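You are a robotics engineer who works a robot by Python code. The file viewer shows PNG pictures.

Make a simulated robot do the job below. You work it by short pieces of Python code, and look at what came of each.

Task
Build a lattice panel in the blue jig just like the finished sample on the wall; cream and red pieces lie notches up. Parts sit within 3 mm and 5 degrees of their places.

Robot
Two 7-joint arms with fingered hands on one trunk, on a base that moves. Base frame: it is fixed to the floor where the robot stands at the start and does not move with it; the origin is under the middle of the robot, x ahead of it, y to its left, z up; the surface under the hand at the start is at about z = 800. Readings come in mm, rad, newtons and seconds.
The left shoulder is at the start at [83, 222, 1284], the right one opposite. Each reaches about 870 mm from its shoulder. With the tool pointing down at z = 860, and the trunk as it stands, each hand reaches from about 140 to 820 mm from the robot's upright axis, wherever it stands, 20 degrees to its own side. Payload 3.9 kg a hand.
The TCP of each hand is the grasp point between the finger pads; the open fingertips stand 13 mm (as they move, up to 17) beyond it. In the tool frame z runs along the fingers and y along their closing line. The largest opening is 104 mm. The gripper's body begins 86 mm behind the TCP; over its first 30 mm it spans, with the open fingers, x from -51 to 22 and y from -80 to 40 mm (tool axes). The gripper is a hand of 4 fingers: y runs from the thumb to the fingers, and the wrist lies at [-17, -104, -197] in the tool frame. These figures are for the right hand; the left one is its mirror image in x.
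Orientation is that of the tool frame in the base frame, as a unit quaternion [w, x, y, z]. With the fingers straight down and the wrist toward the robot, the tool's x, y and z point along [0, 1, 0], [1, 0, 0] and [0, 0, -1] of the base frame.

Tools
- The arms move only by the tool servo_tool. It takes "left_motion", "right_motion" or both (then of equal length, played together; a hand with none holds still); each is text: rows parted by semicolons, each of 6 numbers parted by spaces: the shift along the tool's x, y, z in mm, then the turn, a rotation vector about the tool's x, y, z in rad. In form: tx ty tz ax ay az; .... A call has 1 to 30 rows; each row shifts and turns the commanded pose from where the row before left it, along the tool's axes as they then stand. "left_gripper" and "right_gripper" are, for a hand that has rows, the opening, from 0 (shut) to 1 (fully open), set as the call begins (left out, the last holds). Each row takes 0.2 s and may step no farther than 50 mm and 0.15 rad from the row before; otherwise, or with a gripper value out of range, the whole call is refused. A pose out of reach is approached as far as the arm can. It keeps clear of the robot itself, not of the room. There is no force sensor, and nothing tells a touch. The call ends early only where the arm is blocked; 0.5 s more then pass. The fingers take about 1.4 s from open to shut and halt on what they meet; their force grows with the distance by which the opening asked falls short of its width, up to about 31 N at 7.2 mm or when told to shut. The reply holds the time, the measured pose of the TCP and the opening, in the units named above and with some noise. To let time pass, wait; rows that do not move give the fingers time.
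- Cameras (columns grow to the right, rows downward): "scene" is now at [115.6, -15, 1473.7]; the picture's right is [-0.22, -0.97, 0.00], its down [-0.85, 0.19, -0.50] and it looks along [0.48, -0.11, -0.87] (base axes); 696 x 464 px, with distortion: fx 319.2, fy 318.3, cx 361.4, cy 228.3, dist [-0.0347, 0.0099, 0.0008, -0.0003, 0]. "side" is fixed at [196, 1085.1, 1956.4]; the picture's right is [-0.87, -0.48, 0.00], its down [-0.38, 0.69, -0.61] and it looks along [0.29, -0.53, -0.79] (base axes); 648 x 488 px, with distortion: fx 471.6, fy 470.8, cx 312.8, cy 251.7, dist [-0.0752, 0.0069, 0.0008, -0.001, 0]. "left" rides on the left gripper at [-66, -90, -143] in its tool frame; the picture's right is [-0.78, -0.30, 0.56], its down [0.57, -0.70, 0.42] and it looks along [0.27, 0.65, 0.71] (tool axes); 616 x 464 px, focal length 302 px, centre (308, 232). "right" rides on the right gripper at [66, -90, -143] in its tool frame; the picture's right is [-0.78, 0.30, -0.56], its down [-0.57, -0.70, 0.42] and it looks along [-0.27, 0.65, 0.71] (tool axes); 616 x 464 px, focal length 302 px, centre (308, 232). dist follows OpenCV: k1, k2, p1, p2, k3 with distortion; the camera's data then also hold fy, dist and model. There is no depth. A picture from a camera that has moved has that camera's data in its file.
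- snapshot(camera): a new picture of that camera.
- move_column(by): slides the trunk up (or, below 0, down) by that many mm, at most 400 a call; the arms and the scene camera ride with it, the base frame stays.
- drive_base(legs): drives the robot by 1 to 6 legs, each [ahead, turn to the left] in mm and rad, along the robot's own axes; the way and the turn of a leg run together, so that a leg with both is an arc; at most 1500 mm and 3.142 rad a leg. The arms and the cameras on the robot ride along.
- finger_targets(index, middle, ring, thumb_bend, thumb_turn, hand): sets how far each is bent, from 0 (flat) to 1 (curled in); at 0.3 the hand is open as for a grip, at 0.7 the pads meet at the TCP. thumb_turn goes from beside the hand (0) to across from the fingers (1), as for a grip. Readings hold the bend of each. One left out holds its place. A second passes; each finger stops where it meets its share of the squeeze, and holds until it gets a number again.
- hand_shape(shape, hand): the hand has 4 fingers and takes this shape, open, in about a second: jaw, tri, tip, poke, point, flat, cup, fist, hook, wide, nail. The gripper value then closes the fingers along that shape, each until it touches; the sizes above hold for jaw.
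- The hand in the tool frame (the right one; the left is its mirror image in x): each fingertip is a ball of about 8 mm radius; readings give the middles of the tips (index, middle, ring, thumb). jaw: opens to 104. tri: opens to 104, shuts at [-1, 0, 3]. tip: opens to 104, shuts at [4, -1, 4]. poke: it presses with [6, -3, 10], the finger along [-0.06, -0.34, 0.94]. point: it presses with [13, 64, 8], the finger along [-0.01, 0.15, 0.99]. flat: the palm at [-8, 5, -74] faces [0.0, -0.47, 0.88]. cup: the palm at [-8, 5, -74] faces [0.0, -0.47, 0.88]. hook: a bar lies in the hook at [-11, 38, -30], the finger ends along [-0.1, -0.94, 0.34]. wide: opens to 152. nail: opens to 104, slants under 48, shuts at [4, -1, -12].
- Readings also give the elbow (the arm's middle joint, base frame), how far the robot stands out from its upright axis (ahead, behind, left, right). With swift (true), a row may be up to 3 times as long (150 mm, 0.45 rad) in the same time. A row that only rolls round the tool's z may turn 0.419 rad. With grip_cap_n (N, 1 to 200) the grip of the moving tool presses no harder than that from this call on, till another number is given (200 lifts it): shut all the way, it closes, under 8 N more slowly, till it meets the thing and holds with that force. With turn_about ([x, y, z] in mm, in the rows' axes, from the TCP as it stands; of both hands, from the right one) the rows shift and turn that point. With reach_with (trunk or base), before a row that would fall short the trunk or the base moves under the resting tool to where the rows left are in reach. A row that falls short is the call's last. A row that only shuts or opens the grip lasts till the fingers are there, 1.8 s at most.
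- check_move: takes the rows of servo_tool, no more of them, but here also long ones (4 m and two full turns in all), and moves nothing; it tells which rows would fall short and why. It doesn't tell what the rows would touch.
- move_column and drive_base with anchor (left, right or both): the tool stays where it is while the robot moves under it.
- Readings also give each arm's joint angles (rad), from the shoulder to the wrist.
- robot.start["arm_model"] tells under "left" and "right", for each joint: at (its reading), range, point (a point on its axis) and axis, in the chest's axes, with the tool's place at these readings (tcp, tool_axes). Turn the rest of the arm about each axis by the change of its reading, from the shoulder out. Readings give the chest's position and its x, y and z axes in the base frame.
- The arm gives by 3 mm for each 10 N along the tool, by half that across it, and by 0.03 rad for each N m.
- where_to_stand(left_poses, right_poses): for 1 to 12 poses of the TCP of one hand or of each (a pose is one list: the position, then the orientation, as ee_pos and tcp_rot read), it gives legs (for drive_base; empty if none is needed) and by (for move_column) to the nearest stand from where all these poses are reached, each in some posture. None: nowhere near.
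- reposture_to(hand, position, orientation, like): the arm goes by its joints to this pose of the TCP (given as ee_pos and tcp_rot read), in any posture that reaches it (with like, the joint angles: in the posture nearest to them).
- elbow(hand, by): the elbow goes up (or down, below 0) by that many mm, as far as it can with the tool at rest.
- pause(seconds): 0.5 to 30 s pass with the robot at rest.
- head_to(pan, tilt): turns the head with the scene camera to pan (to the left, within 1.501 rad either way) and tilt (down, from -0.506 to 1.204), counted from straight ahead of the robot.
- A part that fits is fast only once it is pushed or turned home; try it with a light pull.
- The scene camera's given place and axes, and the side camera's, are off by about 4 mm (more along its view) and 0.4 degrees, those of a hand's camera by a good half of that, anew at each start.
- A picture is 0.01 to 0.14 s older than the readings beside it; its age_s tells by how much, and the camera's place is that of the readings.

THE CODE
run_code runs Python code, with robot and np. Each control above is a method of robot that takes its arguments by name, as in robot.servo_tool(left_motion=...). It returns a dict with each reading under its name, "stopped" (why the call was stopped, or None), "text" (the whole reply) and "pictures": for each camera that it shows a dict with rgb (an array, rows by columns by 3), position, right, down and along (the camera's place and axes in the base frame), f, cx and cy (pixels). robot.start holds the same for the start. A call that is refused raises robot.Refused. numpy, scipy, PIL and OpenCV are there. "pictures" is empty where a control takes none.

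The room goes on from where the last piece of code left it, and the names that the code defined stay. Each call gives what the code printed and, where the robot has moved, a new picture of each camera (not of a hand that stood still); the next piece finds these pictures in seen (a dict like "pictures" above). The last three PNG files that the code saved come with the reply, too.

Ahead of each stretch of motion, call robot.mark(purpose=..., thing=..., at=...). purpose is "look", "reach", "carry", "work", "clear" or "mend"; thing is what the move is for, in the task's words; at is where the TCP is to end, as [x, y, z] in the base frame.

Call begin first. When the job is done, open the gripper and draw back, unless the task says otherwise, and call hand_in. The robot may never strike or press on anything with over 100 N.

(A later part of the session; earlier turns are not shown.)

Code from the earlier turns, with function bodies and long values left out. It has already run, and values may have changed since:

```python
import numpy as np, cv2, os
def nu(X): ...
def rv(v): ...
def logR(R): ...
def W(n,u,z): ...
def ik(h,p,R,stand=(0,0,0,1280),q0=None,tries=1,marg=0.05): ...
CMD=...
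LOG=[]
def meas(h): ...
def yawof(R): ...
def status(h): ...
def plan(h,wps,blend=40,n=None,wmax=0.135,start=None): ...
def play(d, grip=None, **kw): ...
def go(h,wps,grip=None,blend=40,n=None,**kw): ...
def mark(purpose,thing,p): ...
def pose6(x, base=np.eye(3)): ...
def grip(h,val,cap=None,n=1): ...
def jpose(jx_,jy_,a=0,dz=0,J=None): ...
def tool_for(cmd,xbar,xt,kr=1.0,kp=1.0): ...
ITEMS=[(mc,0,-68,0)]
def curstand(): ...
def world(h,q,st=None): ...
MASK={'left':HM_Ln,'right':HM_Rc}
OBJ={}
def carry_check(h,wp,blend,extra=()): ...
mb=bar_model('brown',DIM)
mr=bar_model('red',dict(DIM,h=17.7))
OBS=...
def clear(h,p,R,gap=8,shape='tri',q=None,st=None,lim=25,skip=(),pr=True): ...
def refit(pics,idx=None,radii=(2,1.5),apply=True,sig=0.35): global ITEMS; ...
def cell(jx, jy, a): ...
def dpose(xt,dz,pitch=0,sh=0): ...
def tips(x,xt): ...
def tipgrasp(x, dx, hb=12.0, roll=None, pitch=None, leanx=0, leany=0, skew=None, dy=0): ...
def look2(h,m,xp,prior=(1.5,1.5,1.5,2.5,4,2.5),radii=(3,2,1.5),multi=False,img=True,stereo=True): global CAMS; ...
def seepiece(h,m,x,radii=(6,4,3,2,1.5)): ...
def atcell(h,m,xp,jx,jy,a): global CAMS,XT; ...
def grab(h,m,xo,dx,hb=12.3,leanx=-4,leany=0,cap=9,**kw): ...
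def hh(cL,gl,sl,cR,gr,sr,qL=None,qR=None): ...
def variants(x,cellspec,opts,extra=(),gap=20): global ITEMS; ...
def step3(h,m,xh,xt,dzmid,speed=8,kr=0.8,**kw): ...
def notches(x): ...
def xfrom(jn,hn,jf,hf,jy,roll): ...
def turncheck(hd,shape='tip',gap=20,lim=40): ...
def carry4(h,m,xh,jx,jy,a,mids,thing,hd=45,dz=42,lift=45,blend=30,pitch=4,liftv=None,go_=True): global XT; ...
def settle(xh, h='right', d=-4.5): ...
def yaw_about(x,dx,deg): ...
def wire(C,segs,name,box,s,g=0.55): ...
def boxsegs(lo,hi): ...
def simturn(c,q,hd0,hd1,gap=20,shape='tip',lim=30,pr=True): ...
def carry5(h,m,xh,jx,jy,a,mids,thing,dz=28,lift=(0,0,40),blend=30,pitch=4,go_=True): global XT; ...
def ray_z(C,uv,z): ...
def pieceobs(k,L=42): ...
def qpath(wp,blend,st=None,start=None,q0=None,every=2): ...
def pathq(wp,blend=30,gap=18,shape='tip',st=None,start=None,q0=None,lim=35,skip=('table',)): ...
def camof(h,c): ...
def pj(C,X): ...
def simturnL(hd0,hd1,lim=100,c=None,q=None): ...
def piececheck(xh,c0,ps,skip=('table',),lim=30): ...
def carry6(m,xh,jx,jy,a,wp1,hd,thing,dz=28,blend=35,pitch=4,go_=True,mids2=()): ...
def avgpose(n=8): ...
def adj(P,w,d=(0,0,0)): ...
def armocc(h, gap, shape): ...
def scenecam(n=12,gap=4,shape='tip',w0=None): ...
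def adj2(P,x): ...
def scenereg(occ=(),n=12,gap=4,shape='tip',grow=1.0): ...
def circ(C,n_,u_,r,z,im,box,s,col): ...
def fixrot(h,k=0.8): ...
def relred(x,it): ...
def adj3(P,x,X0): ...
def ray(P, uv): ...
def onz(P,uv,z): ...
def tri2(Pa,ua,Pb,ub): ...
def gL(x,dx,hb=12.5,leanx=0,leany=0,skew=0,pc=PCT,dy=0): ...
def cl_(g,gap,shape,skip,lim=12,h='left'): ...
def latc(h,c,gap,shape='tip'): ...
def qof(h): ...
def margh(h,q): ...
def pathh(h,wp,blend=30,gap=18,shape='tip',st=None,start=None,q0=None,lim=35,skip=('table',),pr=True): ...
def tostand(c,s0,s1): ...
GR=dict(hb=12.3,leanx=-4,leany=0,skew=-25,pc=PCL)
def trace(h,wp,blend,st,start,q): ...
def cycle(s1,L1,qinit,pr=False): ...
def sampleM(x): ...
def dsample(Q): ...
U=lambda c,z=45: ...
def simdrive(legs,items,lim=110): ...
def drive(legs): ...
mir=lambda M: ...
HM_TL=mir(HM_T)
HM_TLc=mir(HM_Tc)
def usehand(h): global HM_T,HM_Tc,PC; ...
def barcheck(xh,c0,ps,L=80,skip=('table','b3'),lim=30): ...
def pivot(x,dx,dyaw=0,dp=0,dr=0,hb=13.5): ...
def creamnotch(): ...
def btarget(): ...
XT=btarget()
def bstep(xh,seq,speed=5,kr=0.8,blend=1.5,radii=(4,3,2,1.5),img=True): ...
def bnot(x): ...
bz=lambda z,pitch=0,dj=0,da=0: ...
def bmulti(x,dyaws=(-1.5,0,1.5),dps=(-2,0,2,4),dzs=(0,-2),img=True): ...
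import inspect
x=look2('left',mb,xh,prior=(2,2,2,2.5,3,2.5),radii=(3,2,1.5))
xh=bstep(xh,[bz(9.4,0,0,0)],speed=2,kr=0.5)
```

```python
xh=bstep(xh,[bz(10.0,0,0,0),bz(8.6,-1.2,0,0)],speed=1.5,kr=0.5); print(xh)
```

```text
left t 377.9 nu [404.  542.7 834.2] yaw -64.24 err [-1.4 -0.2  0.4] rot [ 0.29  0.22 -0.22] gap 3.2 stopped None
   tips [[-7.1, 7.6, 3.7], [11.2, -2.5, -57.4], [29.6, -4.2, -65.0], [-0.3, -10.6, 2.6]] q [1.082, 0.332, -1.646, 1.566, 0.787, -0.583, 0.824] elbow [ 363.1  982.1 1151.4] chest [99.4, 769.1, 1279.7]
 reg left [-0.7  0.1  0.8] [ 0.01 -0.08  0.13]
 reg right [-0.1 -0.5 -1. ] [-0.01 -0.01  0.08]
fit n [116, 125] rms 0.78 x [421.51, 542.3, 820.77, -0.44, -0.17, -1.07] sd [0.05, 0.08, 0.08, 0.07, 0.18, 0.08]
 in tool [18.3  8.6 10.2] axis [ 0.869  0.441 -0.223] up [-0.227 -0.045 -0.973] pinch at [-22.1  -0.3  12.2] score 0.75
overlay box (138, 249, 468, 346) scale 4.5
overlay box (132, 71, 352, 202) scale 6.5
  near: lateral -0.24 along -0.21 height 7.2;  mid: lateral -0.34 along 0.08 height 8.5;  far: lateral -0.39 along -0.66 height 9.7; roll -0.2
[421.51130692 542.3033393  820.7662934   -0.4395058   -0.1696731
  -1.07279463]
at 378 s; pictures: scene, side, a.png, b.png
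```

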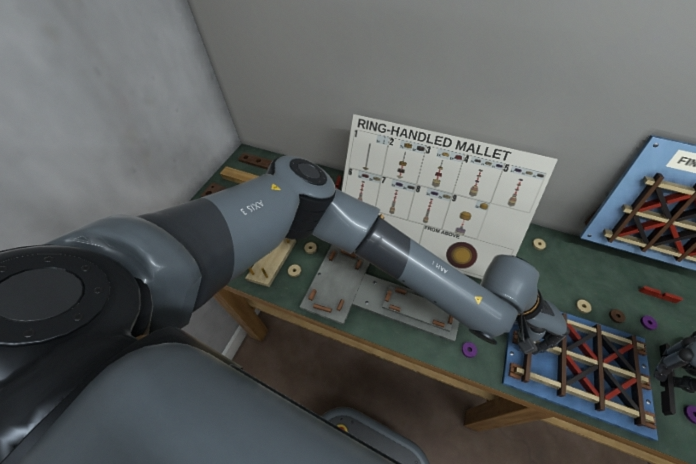

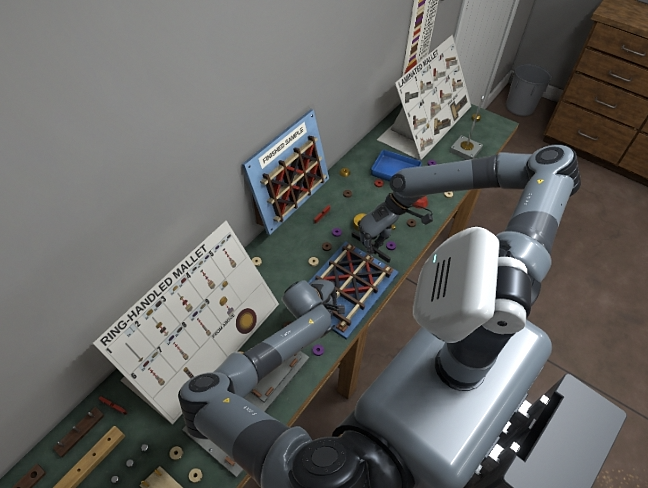

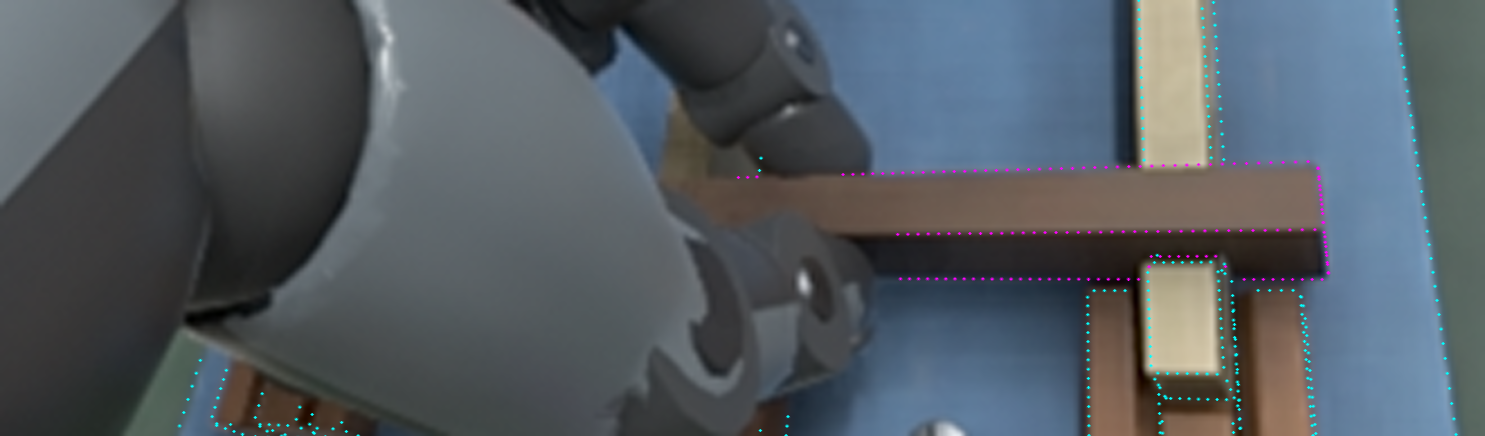

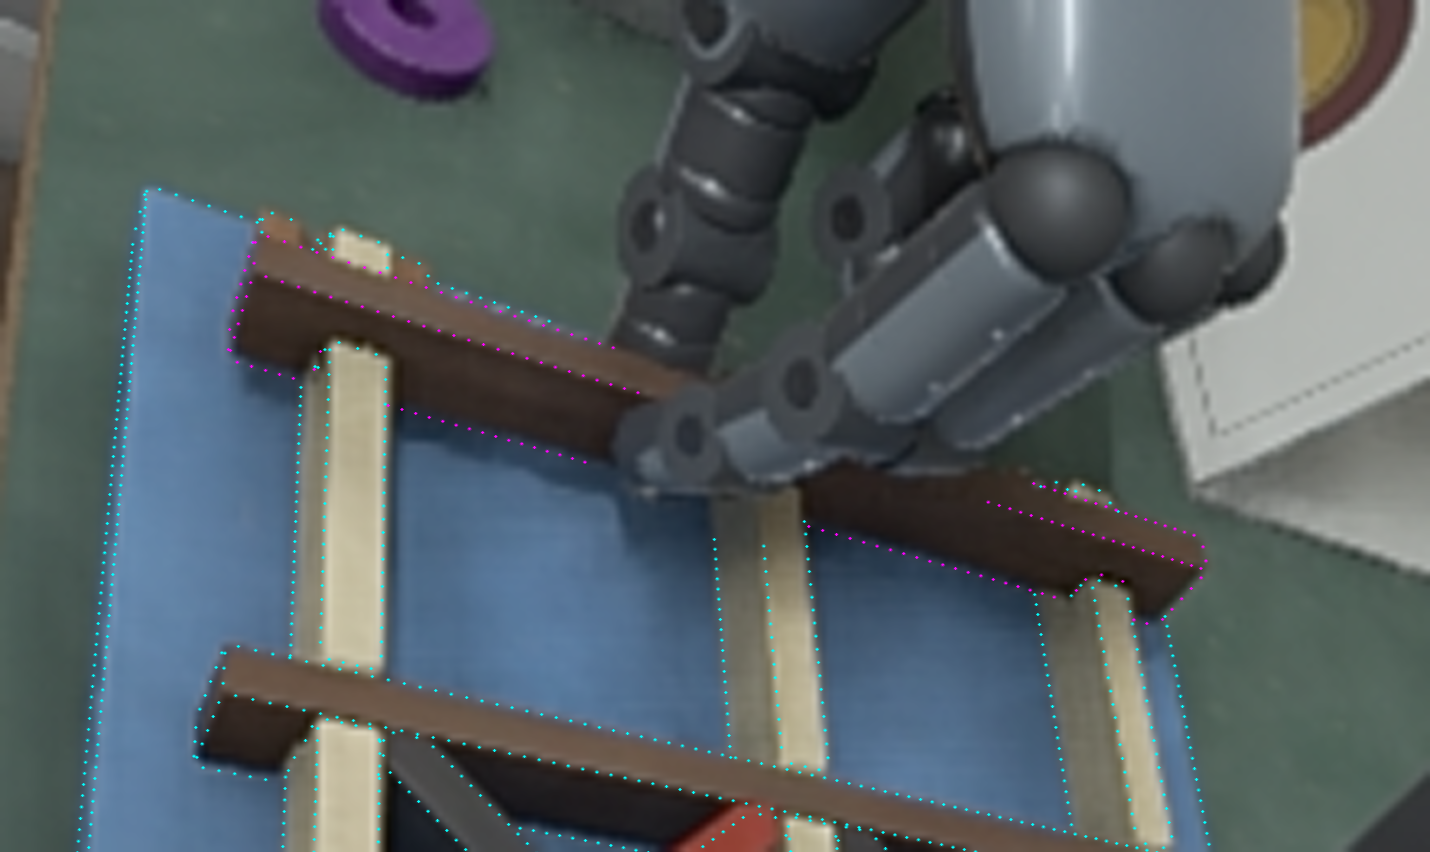

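```python
xh=bstep(xh,[bz(7.5,-0.8,-0.1,0),bz(4.0,-0.2,-0.1,0)],speed=1.5,kr=0.5); print(xh)
```

```text
left t 378.9 nu [404.9 543.3 830.2] yaw -64.24 err [-0.5  0.2  0.6] rot [-0.01 -0.06 -0.27] gap 3.2 stopped None
   tips [[-7.1, 7.6, 3.7], [11.2, -2.5, -57.4], [29.6, -4.2, -65.0], [-0.3, -10.6, 2.6]] q [1.079, 0.326, -1.649, 1.55, 0.801, -0.571, 0.812] elbow [ 362.1  981.3 1151.3] chest [99.5, 769.1, 1279.7]
 reg left [-0.9 -0.3  0.7] [-0.02 -0.    0.14]
 reg right [ 0.2 -0.5 -1. ] [0.02 0.01 0.04]
fit n [112, 121] rms 0.66 x [421.68, 542.32, 816.52, -0.31, 0.06, -0.78] sd [0.05, 0.08, 0.08, 0.06, 0.17, 0.07]
 in tool [18.1  8.5 10.2] axis [ 0.87   0.439 -0.226] up [-0.231 -0.042 -0.972] pinch at [-21.9  -0.2  12.2] score 0.84
overlay box (137, 249, 468, 346) scale 4.5
overlay box (130, 74, 350, 204) scale 6.5
  near: lateral -0.41 along -0.37 height 3.3;  mid: lateral -0.36 along -0.09 height 4.2;  far: lateral -0.26 along -0.83 height 5.2; roll 0.1
[421.67689519 542.31809601 816.52300828  -0.31172412   0.05833538
  -0.7826214 ]
at 379 s; pictures: scene, left, side, a.png, b.png
```

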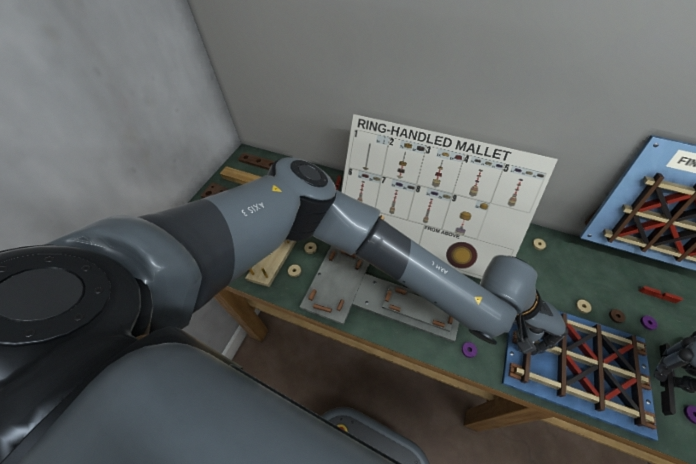

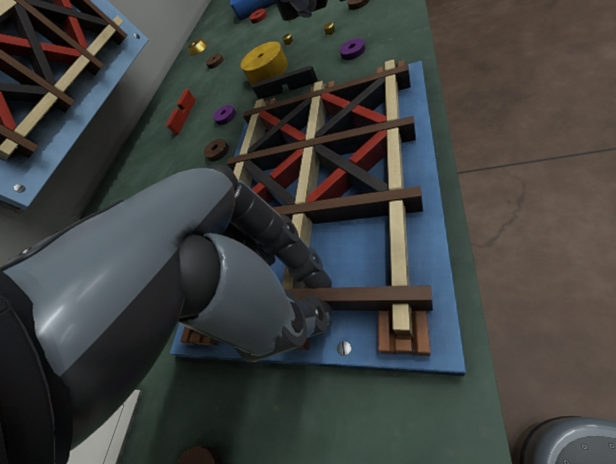

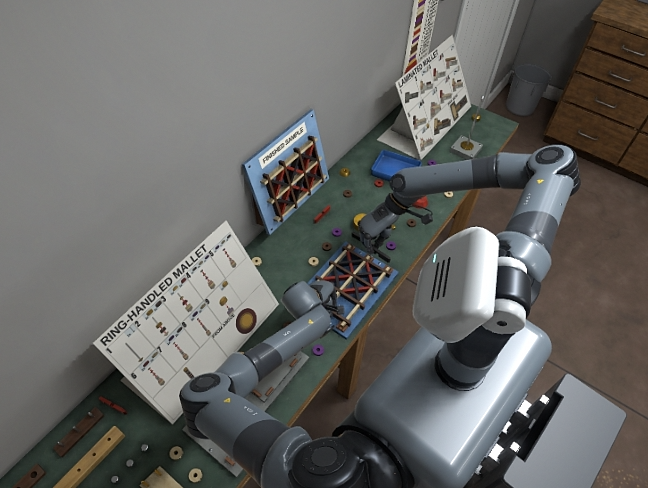

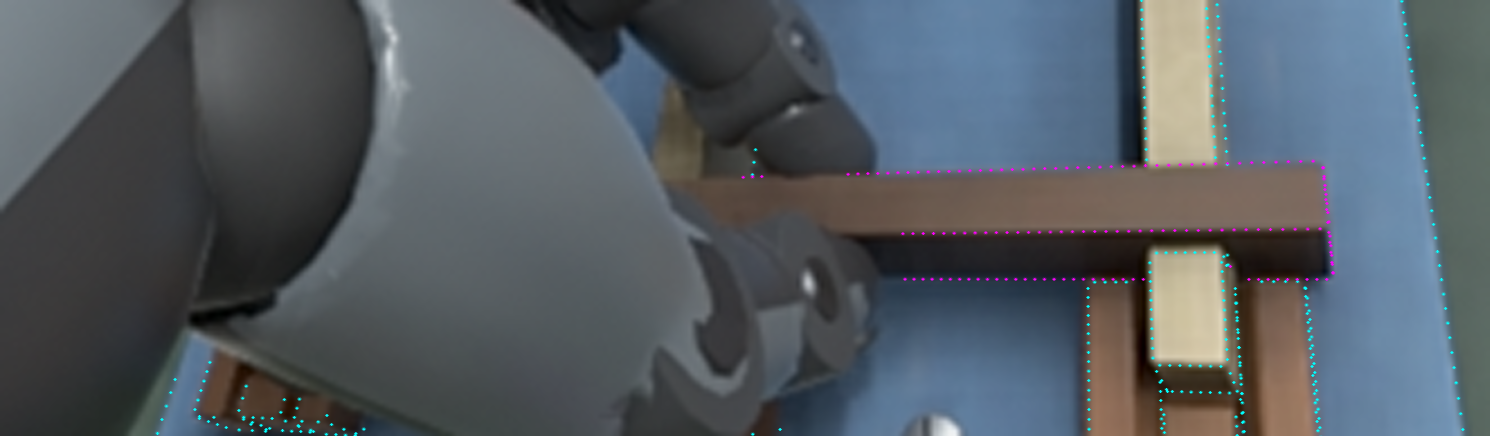

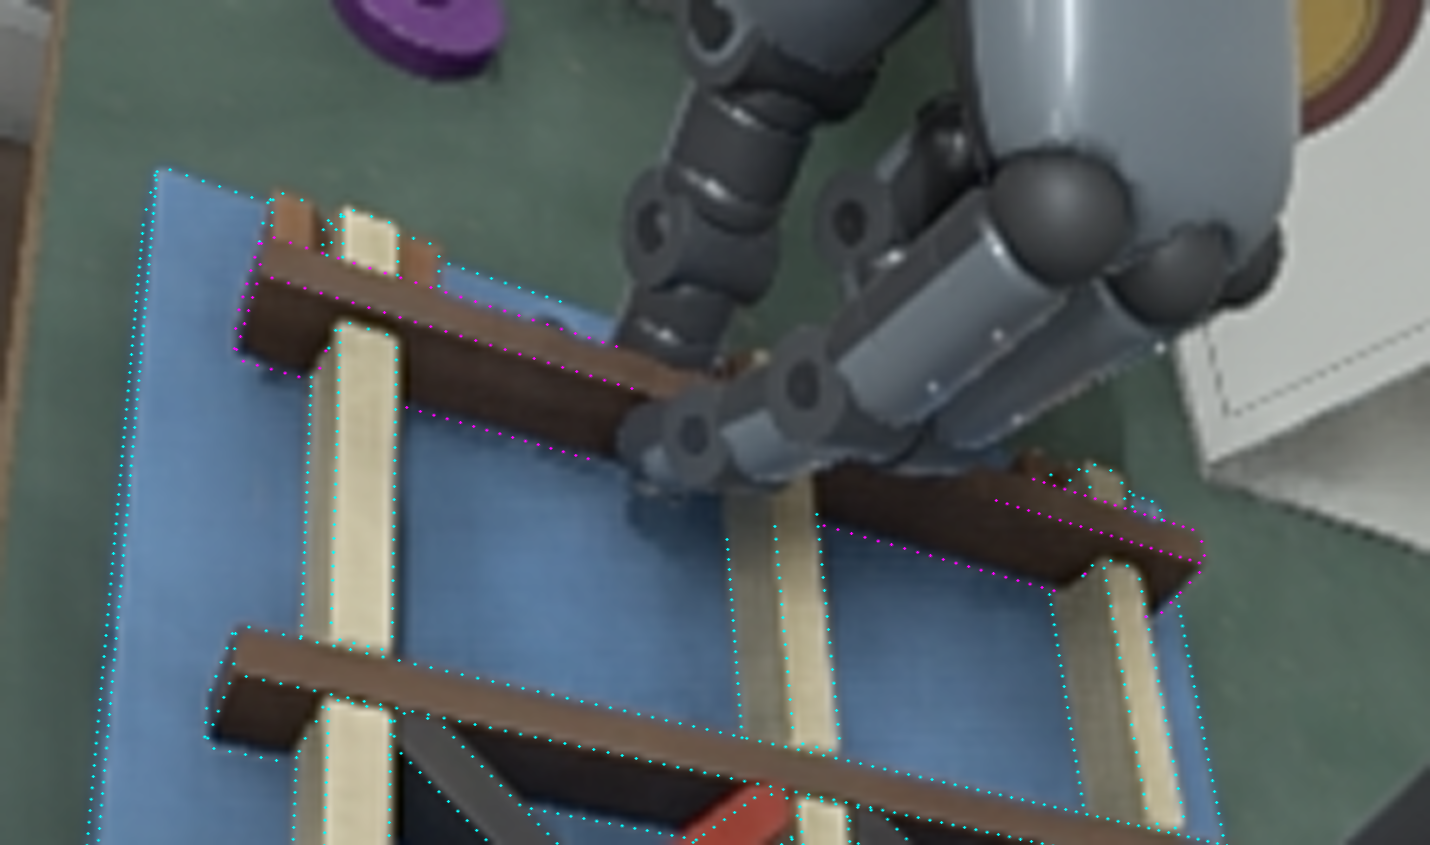

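```python
for z in (4.2,3,2,1,0):
    c=tool_for(CMD['left'],xh,bz(z,0,-0.1,0),0.5)
    for g in (3.2,13):
        print(z,g,latc('left',c,g,'tip'))
```

```text
4.2 3.2 {'index': 5.3, 'middle': 16.2, 'thumb': 2.1}
4.2 13 {'index': 3.3, 'middle': 16.2, 'thumb': 4.0}
3 3.2 {'index': 5.0, 'middle': 15.0, 'thumb': 1.5}
3 13 {'index': 3.1, 'middle': 15.0, 'thumb': 3.5}
2 3.2 {'index': 4.4, 'middle': 14.1, 'thumb': 1.0}
2 13 {'index': 2.8, 'middle': 14.1, 'thumb': 3.1}
1 3.2 {'index': 3.4, 'middle': 13.1, 'thumb': 0.6}
1 13 {'index': 2.2, 'middle': 13.1, 'thumb': 2.7}
0 3.2 {'index': 2.4, 'middle': 12.1, 'thumb': 0.3}
0 13 {'index': 1.7, 'middle': 12.1, 'thumb': 2.4}
at 379 s; pictures: none, as the robot has not moved
```

```python
c=tool_for(CMD['left'],xh,bz(1.6,0.1,-0.2,-0.2),0.5)
go('left',[(c[0],c[1],1.5)],blend=1)
mark('clear','brown bar',c[0]+[0,0,40]); grip('left',0.125); MASK['left']=HM_TLc+HM_TL
x=look2('left',mb,bz(0.5),prior=(1,1,2,1.5,3,2),radii=(4,3,2,1.5)); bnot(x)
```

```text
left t 379.6 nu [404.7 541.8 828.2] yaw -64.17 err [-0.6 -1.5  1. ] rot [-0.01  0.01 -0.1 ] gap 3.2 stopped None
   tips [[-7.1, 7.6, 3.7], [11.2, -2.5, -57.4], [29.6, -4.2, -65.0], [-0.3, -10.6, 2.6]] q [1.086, 0.319, -1.653, 1.536, 0.843, -0.562, 0.794] elbow [ 363.3  976.7 1153.4] chest [99.4, 769.0, 1279.7]
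left t 380.9 nu [404.9 541.7 828.5] yaw -64.17 err [-0.4 -1.5  1.3] rot [-0.01  0.01 -0.1 ] gap 12.9 stopped None
   tips [[-7.3, 12.5, 3.9], [10.7, -3.0, -51.8], [29.8, -6.9, -59.4], [0.2, -15.6, 2.2]] q [1.087, 0.319, -1.653, 1.536, 0.843, -0.564, 0.794] elbow [ 362.   974.7 1154.4] chest [99.4, 769.2, 1279.7]
 reg left [-1.  -0.4  0.9] [-0.01 -0.01  0.28]
 reg right [ 0.1 -0.5 -1. ] [0.01 0.01 0.04]
fit n [102, 105] rms 0.75 x [421.3, 542.33, 812.07, -0.01, -0.51, 0.3] sd [0.05, 0.09, 0.1, 0.08, 0.22, 0.09]
 in tool [18.9  8.3 12.3] axis [ 0.874  0.431 -0.225] up [-0.224 -0.053 -0.973] pinch at [-22.   -0.7  14.4] score 0.76
overlay box (139, 251, 468, 347) scale 4.5
overlay box (130, 77, 347, 206) scale 6.5
  near: lateral -0.67 along 0.02 height 0.1;  mid: lateral -0.26 along 0.29 height -0.2;  far: lateral 0.20 along -0.45 height -0.6; roll -0.5
at 381 s; pictures: scene, left, side, a.png, b.png
```

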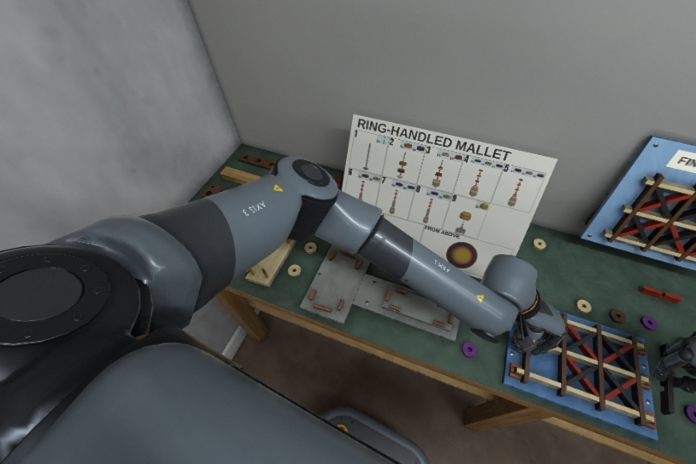

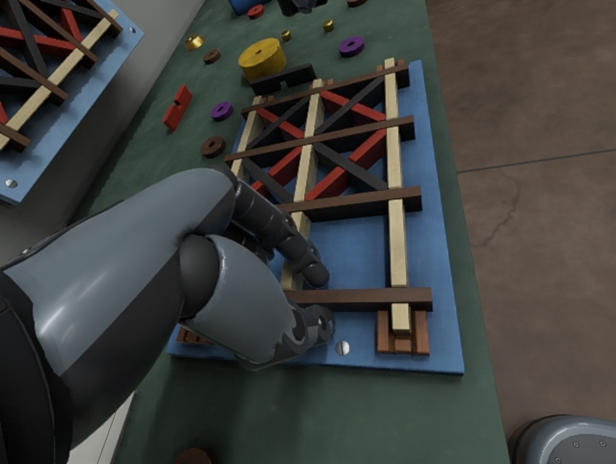

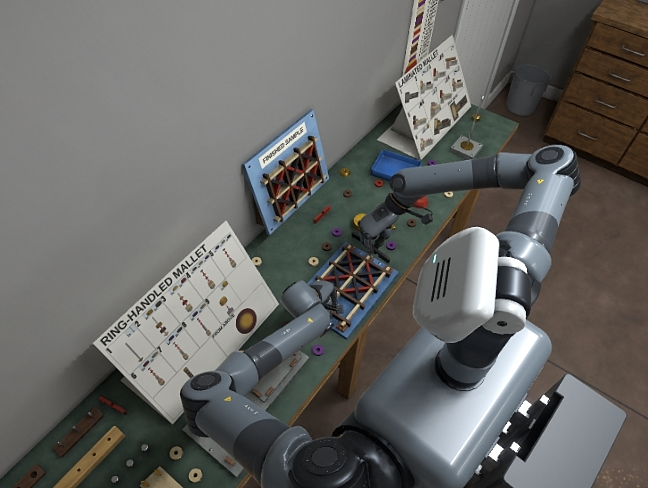

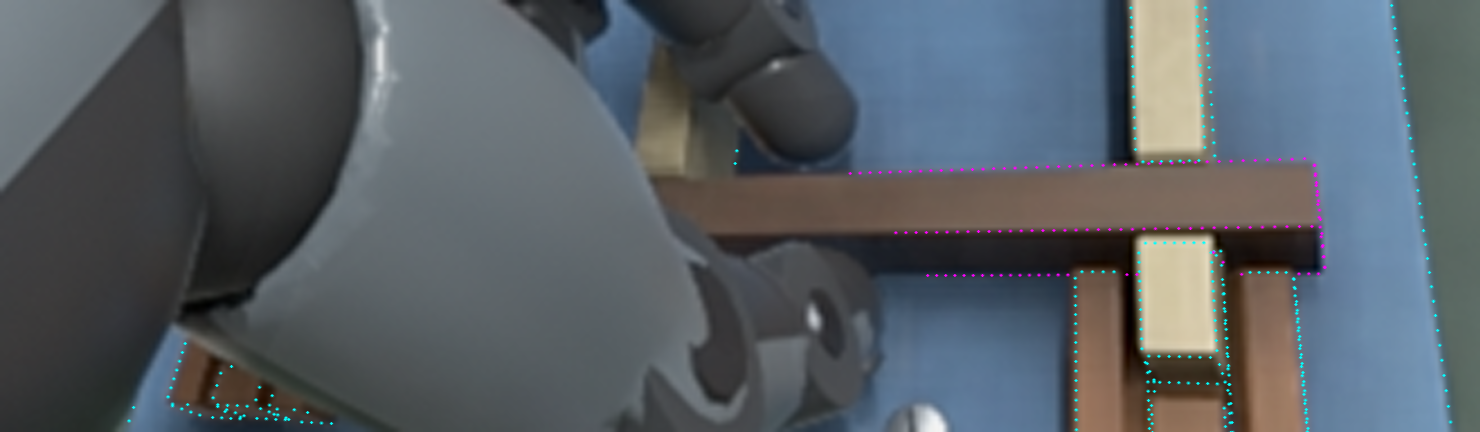

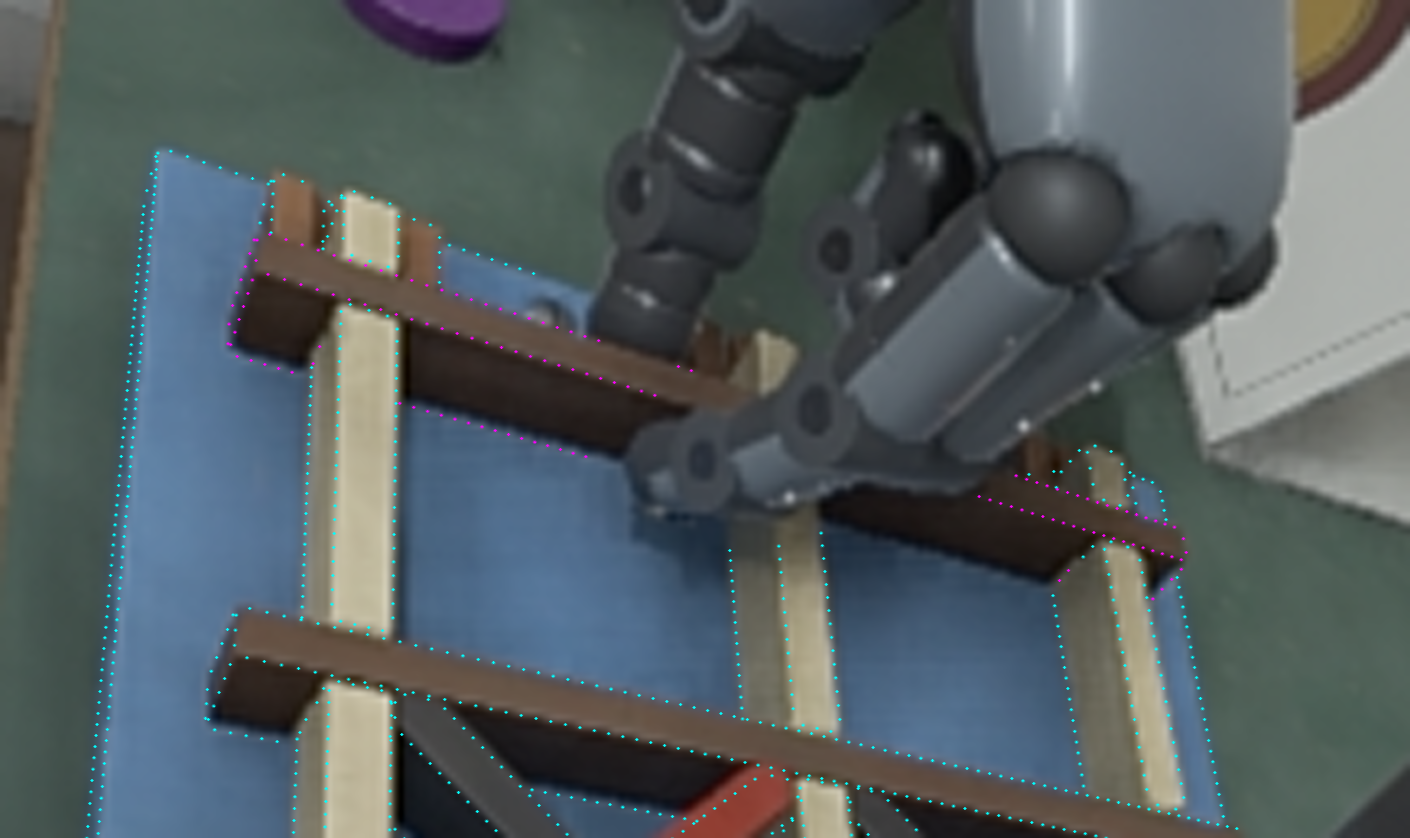

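```python
pj_,Rj_=pose6(jpose(0,0,0,0)); q_=Rj_.T@(pose6(x)[0]-pj_); print('jig coords',q_, x[3], XT[3])
ITEMS.append((mb,102.2,0.2,90.2)); print([(i,t[1:]) for i,t in enumerate(ITEMS)])
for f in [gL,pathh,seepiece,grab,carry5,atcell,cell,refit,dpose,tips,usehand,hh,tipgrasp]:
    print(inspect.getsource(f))
print(GR, OBJ['r6'], list(OBS.keys()))
```

```text
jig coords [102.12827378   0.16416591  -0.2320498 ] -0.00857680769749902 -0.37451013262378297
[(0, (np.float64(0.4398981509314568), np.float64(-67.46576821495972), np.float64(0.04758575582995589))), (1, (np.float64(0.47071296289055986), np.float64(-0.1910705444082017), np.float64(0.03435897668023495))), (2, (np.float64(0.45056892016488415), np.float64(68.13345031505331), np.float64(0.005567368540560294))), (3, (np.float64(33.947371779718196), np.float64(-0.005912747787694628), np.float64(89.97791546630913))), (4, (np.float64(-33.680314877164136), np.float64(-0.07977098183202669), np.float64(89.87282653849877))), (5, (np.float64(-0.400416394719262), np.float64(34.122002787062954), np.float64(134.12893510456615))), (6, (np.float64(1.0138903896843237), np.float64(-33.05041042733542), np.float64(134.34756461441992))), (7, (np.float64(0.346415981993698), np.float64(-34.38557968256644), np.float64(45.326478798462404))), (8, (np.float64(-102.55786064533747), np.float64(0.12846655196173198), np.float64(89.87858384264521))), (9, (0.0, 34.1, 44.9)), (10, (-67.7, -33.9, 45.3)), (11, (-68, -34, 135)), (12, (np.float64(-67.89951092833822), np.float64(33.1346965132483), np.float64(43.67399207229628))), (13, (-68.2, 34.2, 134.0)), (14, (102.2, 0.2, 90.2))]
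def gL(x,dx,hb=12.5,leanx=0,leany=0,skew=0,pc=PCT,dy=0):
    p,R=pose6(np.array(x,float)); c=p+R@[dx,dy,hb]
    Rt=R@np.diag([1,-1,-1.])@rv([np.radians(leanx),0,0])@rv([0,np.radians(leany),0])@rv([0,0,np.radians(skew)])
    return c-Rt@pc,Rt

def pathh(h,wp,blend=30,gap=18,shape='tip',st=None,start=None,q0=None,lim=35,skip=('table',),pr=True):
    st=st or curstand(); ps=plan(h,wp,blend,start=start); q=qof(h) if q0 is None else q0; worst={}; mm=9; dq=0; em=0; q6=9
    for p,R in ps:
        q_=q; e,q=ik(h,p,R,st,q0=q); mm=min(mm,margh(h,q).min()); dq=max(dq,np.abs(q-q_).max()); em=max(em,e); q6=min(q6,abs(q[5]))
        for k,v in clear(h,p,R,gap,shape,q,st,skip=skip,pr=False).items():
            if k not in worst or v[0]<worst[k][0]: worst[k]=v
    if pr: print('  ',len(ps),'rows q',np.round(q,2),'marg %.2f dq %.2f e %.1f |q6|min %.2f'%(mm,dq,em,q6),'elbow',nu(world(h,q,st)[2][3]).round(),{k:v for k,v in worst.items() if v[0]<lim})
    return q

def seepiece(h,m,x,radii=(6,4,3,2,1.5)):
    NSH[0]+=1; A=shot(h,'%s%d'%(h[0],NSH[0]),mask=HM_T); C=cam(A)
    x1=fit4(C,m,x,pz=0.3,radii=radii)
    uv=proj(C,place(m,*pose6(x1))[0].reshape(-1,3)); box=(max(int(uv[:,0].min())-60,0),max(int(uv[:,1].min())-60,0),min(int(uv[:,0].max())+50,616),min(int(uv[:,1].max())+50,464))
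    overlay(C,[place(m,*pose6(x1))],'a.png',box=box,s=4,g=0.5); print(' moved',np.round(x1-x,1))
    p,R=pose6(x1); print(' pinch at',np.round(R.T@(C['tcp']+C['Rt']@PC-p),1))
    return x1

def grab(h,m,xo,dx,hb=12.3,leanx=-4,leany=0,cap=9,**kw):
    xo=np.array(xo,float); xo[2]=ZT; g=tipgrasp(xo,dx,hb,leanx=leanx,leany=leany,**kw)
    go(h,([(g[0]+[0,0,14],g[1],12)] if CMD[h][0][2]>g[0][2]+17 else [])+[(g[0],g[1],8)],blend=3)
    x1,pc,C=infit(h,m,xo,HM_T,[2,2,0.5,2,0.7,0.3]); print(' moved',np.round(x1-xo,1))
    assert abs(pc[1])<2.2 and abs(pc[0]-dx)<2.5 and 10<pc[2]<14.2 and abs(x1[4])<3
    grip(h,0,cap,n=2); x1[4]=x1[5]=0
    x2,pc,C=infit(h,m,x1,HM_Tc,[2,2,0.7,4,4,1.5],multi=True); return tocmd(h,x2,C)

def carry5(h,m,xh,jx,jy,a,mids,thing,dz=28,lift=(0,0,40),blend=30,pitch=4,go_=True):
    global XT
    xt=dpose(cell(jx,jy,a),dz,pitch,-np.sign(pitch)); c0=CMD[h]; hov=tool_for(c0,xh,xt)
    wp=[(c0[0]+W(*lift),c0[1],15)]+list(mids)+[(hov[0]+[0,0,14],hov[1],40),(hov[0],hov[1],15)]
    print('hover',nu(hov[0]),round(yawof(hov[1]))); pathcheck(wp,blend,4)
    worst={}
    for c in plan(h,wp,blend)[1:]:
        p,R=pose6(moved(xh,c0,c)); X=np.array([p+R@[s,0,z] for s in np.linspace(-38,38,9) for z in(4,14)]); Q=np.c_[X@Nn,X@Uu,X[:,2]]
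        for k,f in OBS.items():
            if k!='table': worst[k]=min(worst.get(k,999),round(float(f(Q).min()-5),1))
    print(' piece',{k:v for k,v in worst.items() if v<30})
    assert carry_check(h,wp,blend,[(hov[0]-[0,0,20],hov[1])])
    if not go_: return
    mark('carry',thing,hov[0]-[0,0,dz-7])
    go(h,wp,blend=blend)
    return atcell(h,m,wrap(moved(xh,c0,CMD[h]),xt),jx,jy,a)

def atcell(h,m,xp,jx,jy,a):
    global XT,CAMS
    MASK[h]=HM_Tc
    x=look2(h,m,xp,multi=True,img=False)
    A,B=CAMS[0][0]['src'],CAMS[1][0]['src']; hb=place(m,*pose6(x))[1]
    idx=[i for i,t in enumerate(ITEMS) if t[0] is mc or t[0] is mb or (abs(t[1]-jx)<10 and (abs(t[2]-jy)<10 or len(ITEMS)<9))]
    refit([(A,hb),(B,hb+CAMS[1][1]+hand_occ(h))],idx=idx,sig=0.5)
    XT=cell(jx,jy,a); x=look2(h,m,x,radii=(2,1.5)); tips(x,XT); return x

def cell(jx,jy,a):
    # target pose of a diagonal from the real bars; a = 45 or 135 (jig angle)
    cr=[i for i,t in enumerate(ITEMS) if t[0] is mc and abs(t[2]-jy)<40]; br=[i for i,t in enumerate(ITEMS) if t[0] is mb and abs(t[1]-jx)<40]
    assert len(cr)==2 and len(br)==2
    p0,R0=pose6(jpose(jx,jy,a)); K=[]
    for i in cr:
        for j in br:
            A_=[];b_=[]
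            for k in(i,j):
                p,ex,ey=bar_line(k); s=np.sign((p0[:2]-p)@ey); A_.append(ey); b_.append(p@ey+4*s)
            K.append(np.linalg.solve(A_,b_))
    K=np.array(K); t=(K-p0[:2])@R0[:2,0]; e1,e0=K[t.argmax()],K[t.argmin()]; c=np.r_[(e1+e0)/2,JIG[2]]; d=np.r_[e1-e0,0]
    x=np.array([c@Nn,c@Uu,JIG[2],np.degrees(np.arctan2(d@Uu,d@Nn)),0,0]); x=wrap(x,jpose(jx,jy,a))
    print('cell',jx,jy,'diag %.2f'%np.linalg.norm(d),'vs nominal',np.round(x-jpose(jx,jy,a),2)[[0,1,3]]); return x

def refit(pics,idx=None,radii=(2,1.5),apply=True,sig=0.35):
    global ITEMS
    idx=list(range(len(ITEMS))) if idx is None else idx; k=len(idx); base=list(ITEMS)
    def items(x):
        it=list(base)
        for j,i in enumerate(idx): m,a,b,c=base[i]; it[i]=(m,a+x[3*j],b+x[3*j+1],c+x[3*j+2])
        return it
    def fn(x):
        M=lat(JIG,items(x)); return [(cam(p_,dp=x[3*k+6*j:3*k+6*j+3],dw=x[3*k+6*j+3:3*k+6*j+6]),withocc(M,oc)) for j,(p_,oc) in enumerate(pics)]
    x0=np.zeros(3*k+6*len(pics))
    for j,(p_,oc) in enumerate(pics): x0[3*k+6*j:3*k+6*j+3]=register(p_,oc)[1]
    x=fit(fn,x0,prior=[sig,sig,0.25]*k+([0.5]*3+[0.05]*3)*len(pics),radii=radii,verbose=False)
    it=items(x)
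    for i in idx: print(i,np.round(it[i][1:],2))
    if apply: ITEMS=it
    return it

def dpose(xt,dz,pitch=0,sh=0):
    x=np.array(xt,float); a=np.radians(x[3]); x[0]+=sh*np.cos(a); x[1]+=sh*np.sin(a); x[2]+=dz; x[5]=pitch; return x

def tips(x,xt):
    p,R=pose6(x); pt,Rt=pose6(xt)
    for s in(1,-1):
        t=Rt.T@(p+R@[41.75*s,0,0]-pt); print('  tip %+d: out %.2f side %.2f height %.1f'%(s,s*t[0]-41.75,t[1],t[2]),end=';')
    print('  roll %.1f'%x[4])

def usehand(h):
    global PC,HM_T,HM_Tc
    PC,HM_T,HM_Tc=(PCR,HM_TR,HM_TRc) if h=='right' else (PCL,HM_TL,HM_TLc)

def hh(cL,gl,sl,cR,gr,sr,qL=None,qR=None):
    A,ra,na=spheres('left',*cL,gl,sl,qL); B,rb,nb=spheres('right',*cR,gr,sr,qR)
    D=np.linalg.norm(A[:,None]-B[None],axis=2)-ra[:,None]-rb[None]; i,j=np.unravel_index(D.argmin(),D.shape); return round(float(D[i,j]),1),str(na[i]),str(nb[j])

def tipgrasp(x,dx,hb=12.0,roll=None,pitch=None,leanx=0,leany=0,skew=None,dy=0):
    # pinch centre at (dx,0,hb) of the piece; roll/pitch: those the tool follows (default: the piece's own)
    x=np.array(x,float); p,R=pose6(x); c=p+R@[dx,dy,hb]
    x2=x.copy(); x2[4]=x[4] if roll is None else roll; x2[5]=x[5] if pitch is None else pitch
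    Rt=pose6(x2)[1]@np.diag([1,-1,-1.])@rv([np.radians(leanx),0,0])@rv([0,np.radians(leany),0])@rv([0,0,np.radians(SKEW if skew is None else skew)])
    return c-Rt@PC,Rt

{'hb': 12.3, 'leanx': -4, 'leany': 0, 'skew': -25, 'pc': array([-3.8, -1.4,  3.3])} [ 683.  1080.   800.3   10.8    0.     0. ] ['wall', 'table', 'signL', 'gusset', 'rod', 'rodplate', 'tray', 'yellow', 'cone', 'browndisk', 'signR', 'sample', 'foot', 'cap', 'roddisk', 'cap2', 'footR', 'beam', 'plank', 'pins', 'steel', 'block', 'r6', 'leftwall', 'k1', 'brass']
at 381 s; pictures: none, as the robot has not moved
```

```python
r6=np.array(OBJ['r6'],float); g6=gL(r6,-13,**GR); print(nu(g6[0]),yawof(g6[1]))
sv=OBS.pop('r6'); print(cl_(g6,18,'tip',('table',),lim=30))
c0=CMD['left']; hov=(g6[0]+[0,0,28],g6[1])
def mixR(Ra,Rb,t): return rv(logR(Rb@Ra.T)*t)@Ra
wp=[(c0[0]+[0,0,38],c0[1],15),(W(400,600,890),c0[1],45),(W(415,900,895),mixR(c0[1],g6[1],0.6),50),(W(440,1020,892),g6[1],50),(W(560,1115,880),g6[1],45),(hov[0]+[0,0,18]+W(-15,8,0),hov[1],35),(hov[0],hov[1],15)]
q=pathh('left',wp,blend=30,gap=18,lim=45)
print(carry_check('left',wp,30,[g6]))
OBS['r6']=sv
```

```text
[ 674.1 1078.9  815.9] -54.14643456461074
{'wall': (19.6, 'ring'), 'beam': (11.6, 'thumb'), 'plank': (17.7, 'thumb'), 'pins': (15.7, 'ring')}
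   21 rows q [ 1.29  0.91 -2.51  0.91  0.74  0.75  1.05] marg 0.05 dq 0.45 e 0.3 |q6|min 0.05 elbow [ 356. 1131. 1252.] {'wall': (19.6, 'ring'), 'signR': (36.7, 'index'), 'beam': (23.9, 'thumb'), 'plank': (31.3, 'thumb'), 'pins': (33.1, 'ring'), 'block': (35.2, 'thumb')}
22 every row is in reach
True
at 381 s; pictures: scene, side
```

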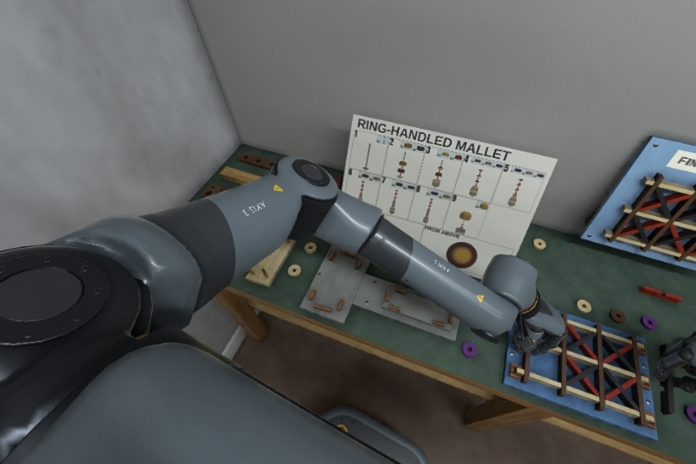

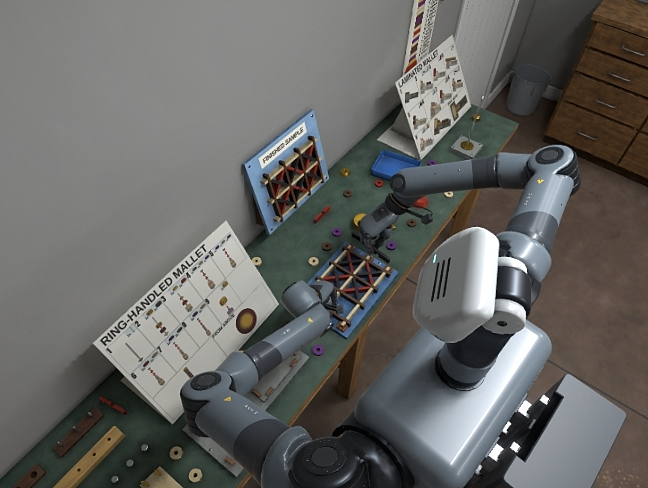

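```python
ps=plan('left',wp,30); q=qof('left'); st=curstand()
for p,R in ps:
    e,q=ik('left',p,R,st,q0=q); print(nu(p).round(),np.round(q,2),round(margh('left',q).min(),2),nu(world('left',q,st)[2][3]).round())
for L in LOG[-60:]:
    pass
print([ (nu(np.array(L['left_ee_pos'])).round().tolist(),L['left_joint angles']) for L in LOG[-22:] if nu(np.array(L['left_ee_pos']))[1]>600])
```

```text
[405. 543. 835.] [ 1.09  0.33 -1.65  1.55  0.84 -0.57  0.8 ] 0.73 [ 364.  979. 1154.]
[405. 543. 850.] [ 1.11  0.35 -1.63  1.59  0.85 -0.59  0.81] 0.75 [ 367.  983. 1162.]
[404. 558. 872.] [ 1.13  0.43 -1.62  1.7   0.86 -0.63  0.83] 0.81 [ 373. 1002. 1174.]
[401. 600. 887.] [ 1.12  0.58 -1.61  1.86  0.83 -0.64  0.84] 0.65 [ 372. 1045. 1187.]
[402. 648. 891.] [ 1.09  0.74 -1.62  1.99  0.77 -0.62  0.84] 0.52 [ 361. 1090. 1196.]
[405. 697. 892.] [ 1.05  0.9  -1.63  2.1   0.71 -0.59  0.83] 0.41 [ 343. 1133. 1207.]
[407. 746. 892.] [ 1.01  1.06 -1.64  2.18  0.67 -0.54  0.8 ] 0.33 [ 320. 1171. 1223.]
[410. 796. 893.] [ 0.98  1.22 -1.66  2.25  0.65 -0.47  0.75] 0.27 [ 293. 1204. 1242.]
[412. 845. 894.] [ 0.96  1.37 -1.69  2.29  0.64 -0.38  0.69] 0.23 [ 264. 1229. 1265.]
[415. 894. 895.] [ 0.96  1.51 -1.74  2.3   0.67 -0.27  0.6 ] 0.21 [ 236. 1246. 1290.]
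[424. 942. 894.] [ 0.98  1.62 -1.8   2.29  0.71 -0.17  0.5 ] 0.22 [ 213. 1255. 1310.]
[434. 990. 893.] [ 1.09  1.7  -1.95  2.25  0.81 -0.05  0.37] 0.26 [ 198. 1259. 1330.]
[ 455. 1031.  890.] [ 1.48  1.66 -2.41  2.13  0.81  0.12  0.4 ] 0.16 [ 213. 1249. 1352.]
[ 490. 1059.  887.] [ 1.56  1.57 -2.52  1.94  0.66  0.27  0.61] 0.05 [ 238. 1237. 1355.]
[ 524. 1087.  884.] [ 1.53  1.48 -2.52  1.75  0.59  0.4   0.75] 0.05 [ 259. 1226. 1348.]
[ 560. 1108.  879.] [ 1.49  1.37 -2.52  1.56  0.6   0.52  0.82] 0.05 [ 284. 1212. 1336.]
[ 595. 1105.  874.] [ 1.46  1.25 -2.51  1.4   0.64  0.59  0.88] 0.06 [ 309. 1192. 1321.]
[ 628. 1096.  868.] [ 1.42  1.13 -2.5   1.25  0.67  0.64  0.94] 0.06 [ 330. 1171. 1303.]
[ 658. 1087.  860.] [ 1.37  1.01 -2.51  1.06  0.71  0.71  1.01] 0.06 [ 347. 1148. 1280.]
[ 670. 1081.  849.] [ 1.32  0.94 -2.51  0.96  0.73  0.74  1.04] 0.06 [ 354. 1136. 1262.]
[ 674. 1079.  844.] [ 1.29  0.91 -2.51  0.91  0.74  0.75  1.05] 0.06 [ 356. 1131. 1252.]
[([608.0, 1066.0, 844.0], [0.991, 0.913, -1.323, 0.721, 2.428, -1.19, -1.274]), ([605.0, 1046.0, 824.0], [0.969, 0.883, -1.318, 0.742, 2.41, -1.14, -1.26]), ([602.0, 1047.0, 815.0], [0.951, 0.855, -1.304, 0.703, 2.403, -1.141, -1.283]), ([602.0, 1047.0, 815.0], [0.951, 0.857, -1.304, 0.705, 2.403, -1.141, -1.283]), ([602.0, 1070.0, 851.0], [0.986, 0.953, -1.332, 0.775, 2.438, -1.183, -1.262])]
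at 381 s; pictures: none, as the robot has not moved
```

```python
sv=OBS.pop('r6')
for q0 in ([0.986,0.953,-1.332,0.775,2.438,-1.183,-1.262],[1.0,1.3,-1.6,1.6,2.0,-0.6,-0.7]):
    st=curstand(); e,q=ik('left',W(560,1115,880),g6[1],st,q0=np.array(q0)); print(e,np.round(q,2))
    pathh('left',wp[5:]+[(g6[0],g6[1],10)],blend=30,gap=18,start=(W(560,1115,880),g6[1]),q0=q,lim=45)
OBS['r6']=sv
```

```text
0.052028359674361355 [ 0.89  1.5  -1.41  1.57  2.47 -0.55 -1.21]
   9 rows q [ 0.94  0.91 -1.29  0.77  2.4  -0.78 -1.31] marg 0.41 dq 0.17 e 0.3 |q6|min 0.57 elbow [ 331. 1143. 1193.] {'wall': (19.6, 'ring'), 'signR': (36.0, 'index'), 'footR': (31.8, 'index'), 'beam': (11.6, 'thumb'), 'plank': (17.7, 'thumb'), 'pins': (15.7, 'ring')}
0.24175379654206305 [ 0.83  1.5  -1.33  1.58  2.41 -0.56 -1.17]
   9 rows q [ 0.91  0.91 -1.22  0.78  2.33 -0.79 -1.29] marg 0.47 dq 0.16 e 0.3 |q6|min 0.58 elbow [ 327. 1145. 1189.] {'wall': (19.6, 'ring'), 'signR': (36.0, 'index'), 'footR': (31.8, 'index'), 'beam': (11.6, 'thumb'), 'plank': (17.7, 'thumb'), 'pins': (15.7, 'ring')}
at 381 s; pictures: none, as the robot has not moved
```

```python
mark('clear','brown bar',c0[0]+[0,0,38])
wpA=[(c0[0]+[0,0,38],c0[1],15),(W(400,600,890),c0[1],45),(W(415,900,895),mixR(c0[1],g6[1],0.6),50),(W(440,1020,892),g6[1],50),(W(560,1115,880),g6[1],45),(W(625,1097,872),g6[1],35)]
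ps=plan('left',wpA,30)
play({'left':ps[:3]})
mark('reach','red piece',g6[0])
play({'left':ps[3:]},{'left':0.175}); status('left')
sv=OBS.pop('r6'); print(clear('left',*meas('left'),18,'tip',qof('left'),curstand(),skip=('table',),pr=False)); OBS['r6']=sv
r6n=seepiece('left',mr,r6); print(r6n)
```

```text
left t 385.9 nu [ 624.  1094.8  871.8] yaw -54.21 err [-1.  -2.2 -0.2] rot [ 0.08  0.3  -0.08] gap 19.2 stopped None
   tips [[-7.7, 16.0, 4.2], [11.1, -2.7, -45.6], [29.1, -6.9, -53.5], [0.4, -17.2, 2.0]] q [1.304, 1.213, -2.281, 1.22, 0.394, 0.618, 1.101] elbow [ 312.8 1187.7 1290.7] chest [99.3, 770.1, 1279.7]
{'wall': (69.3, 'ring'), 'signL': (1237.7, 'index'), 'gusset': (1276.8, 'upper'), 'rod': (1313.6, 'upper'), 'rodplate': (1322.9, 'upper'), 'tray': (1066.2, 'index'), 'yellow': (833.3, 'index'), 'cone': (1033.4, 'upper'), 'browndisk': (1186.1, 'upper'), 'signR': (35.5, 'index'), 'sample': (596.6, 'index'), 'foot': (1246.4, 'index'), 'cap': (1009.0, 'index'), 'roddisk': (1347.2, 'upper'), 'cap2': (1555.9, 'upper'), 'footR': (77.1, 'index'), 'beam': (34.3, 'thumb'), 'plank': (80.0, 'index'), 'pins': (66.2, 'ring'), 'steel': (69.9, 'thumb'), 'block': (121.5, 'thumb'), 'leftwall': (195.7, 'wrist'), 'k1': (802.5, 'index'), 'brass': (919.5, 'index')}
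fit n [42] rms 0.61 x [685.62, 1079.18, 800.31, 10.75] sd [0.26, 0.23, 0.3, 0.39]
overlay box (196, 224, 395, 359) scale 4.0
 moved [ 2.6 -0.8  0.  -0.1  0.   0. ]
 pinch at [-60.5  27.2  68.3]
[ 685.62323237 1079.17567839  800.30868857   10.74696778    0.
    0.        ]
at 386 s; pictures: scene, left, side, a.png
```

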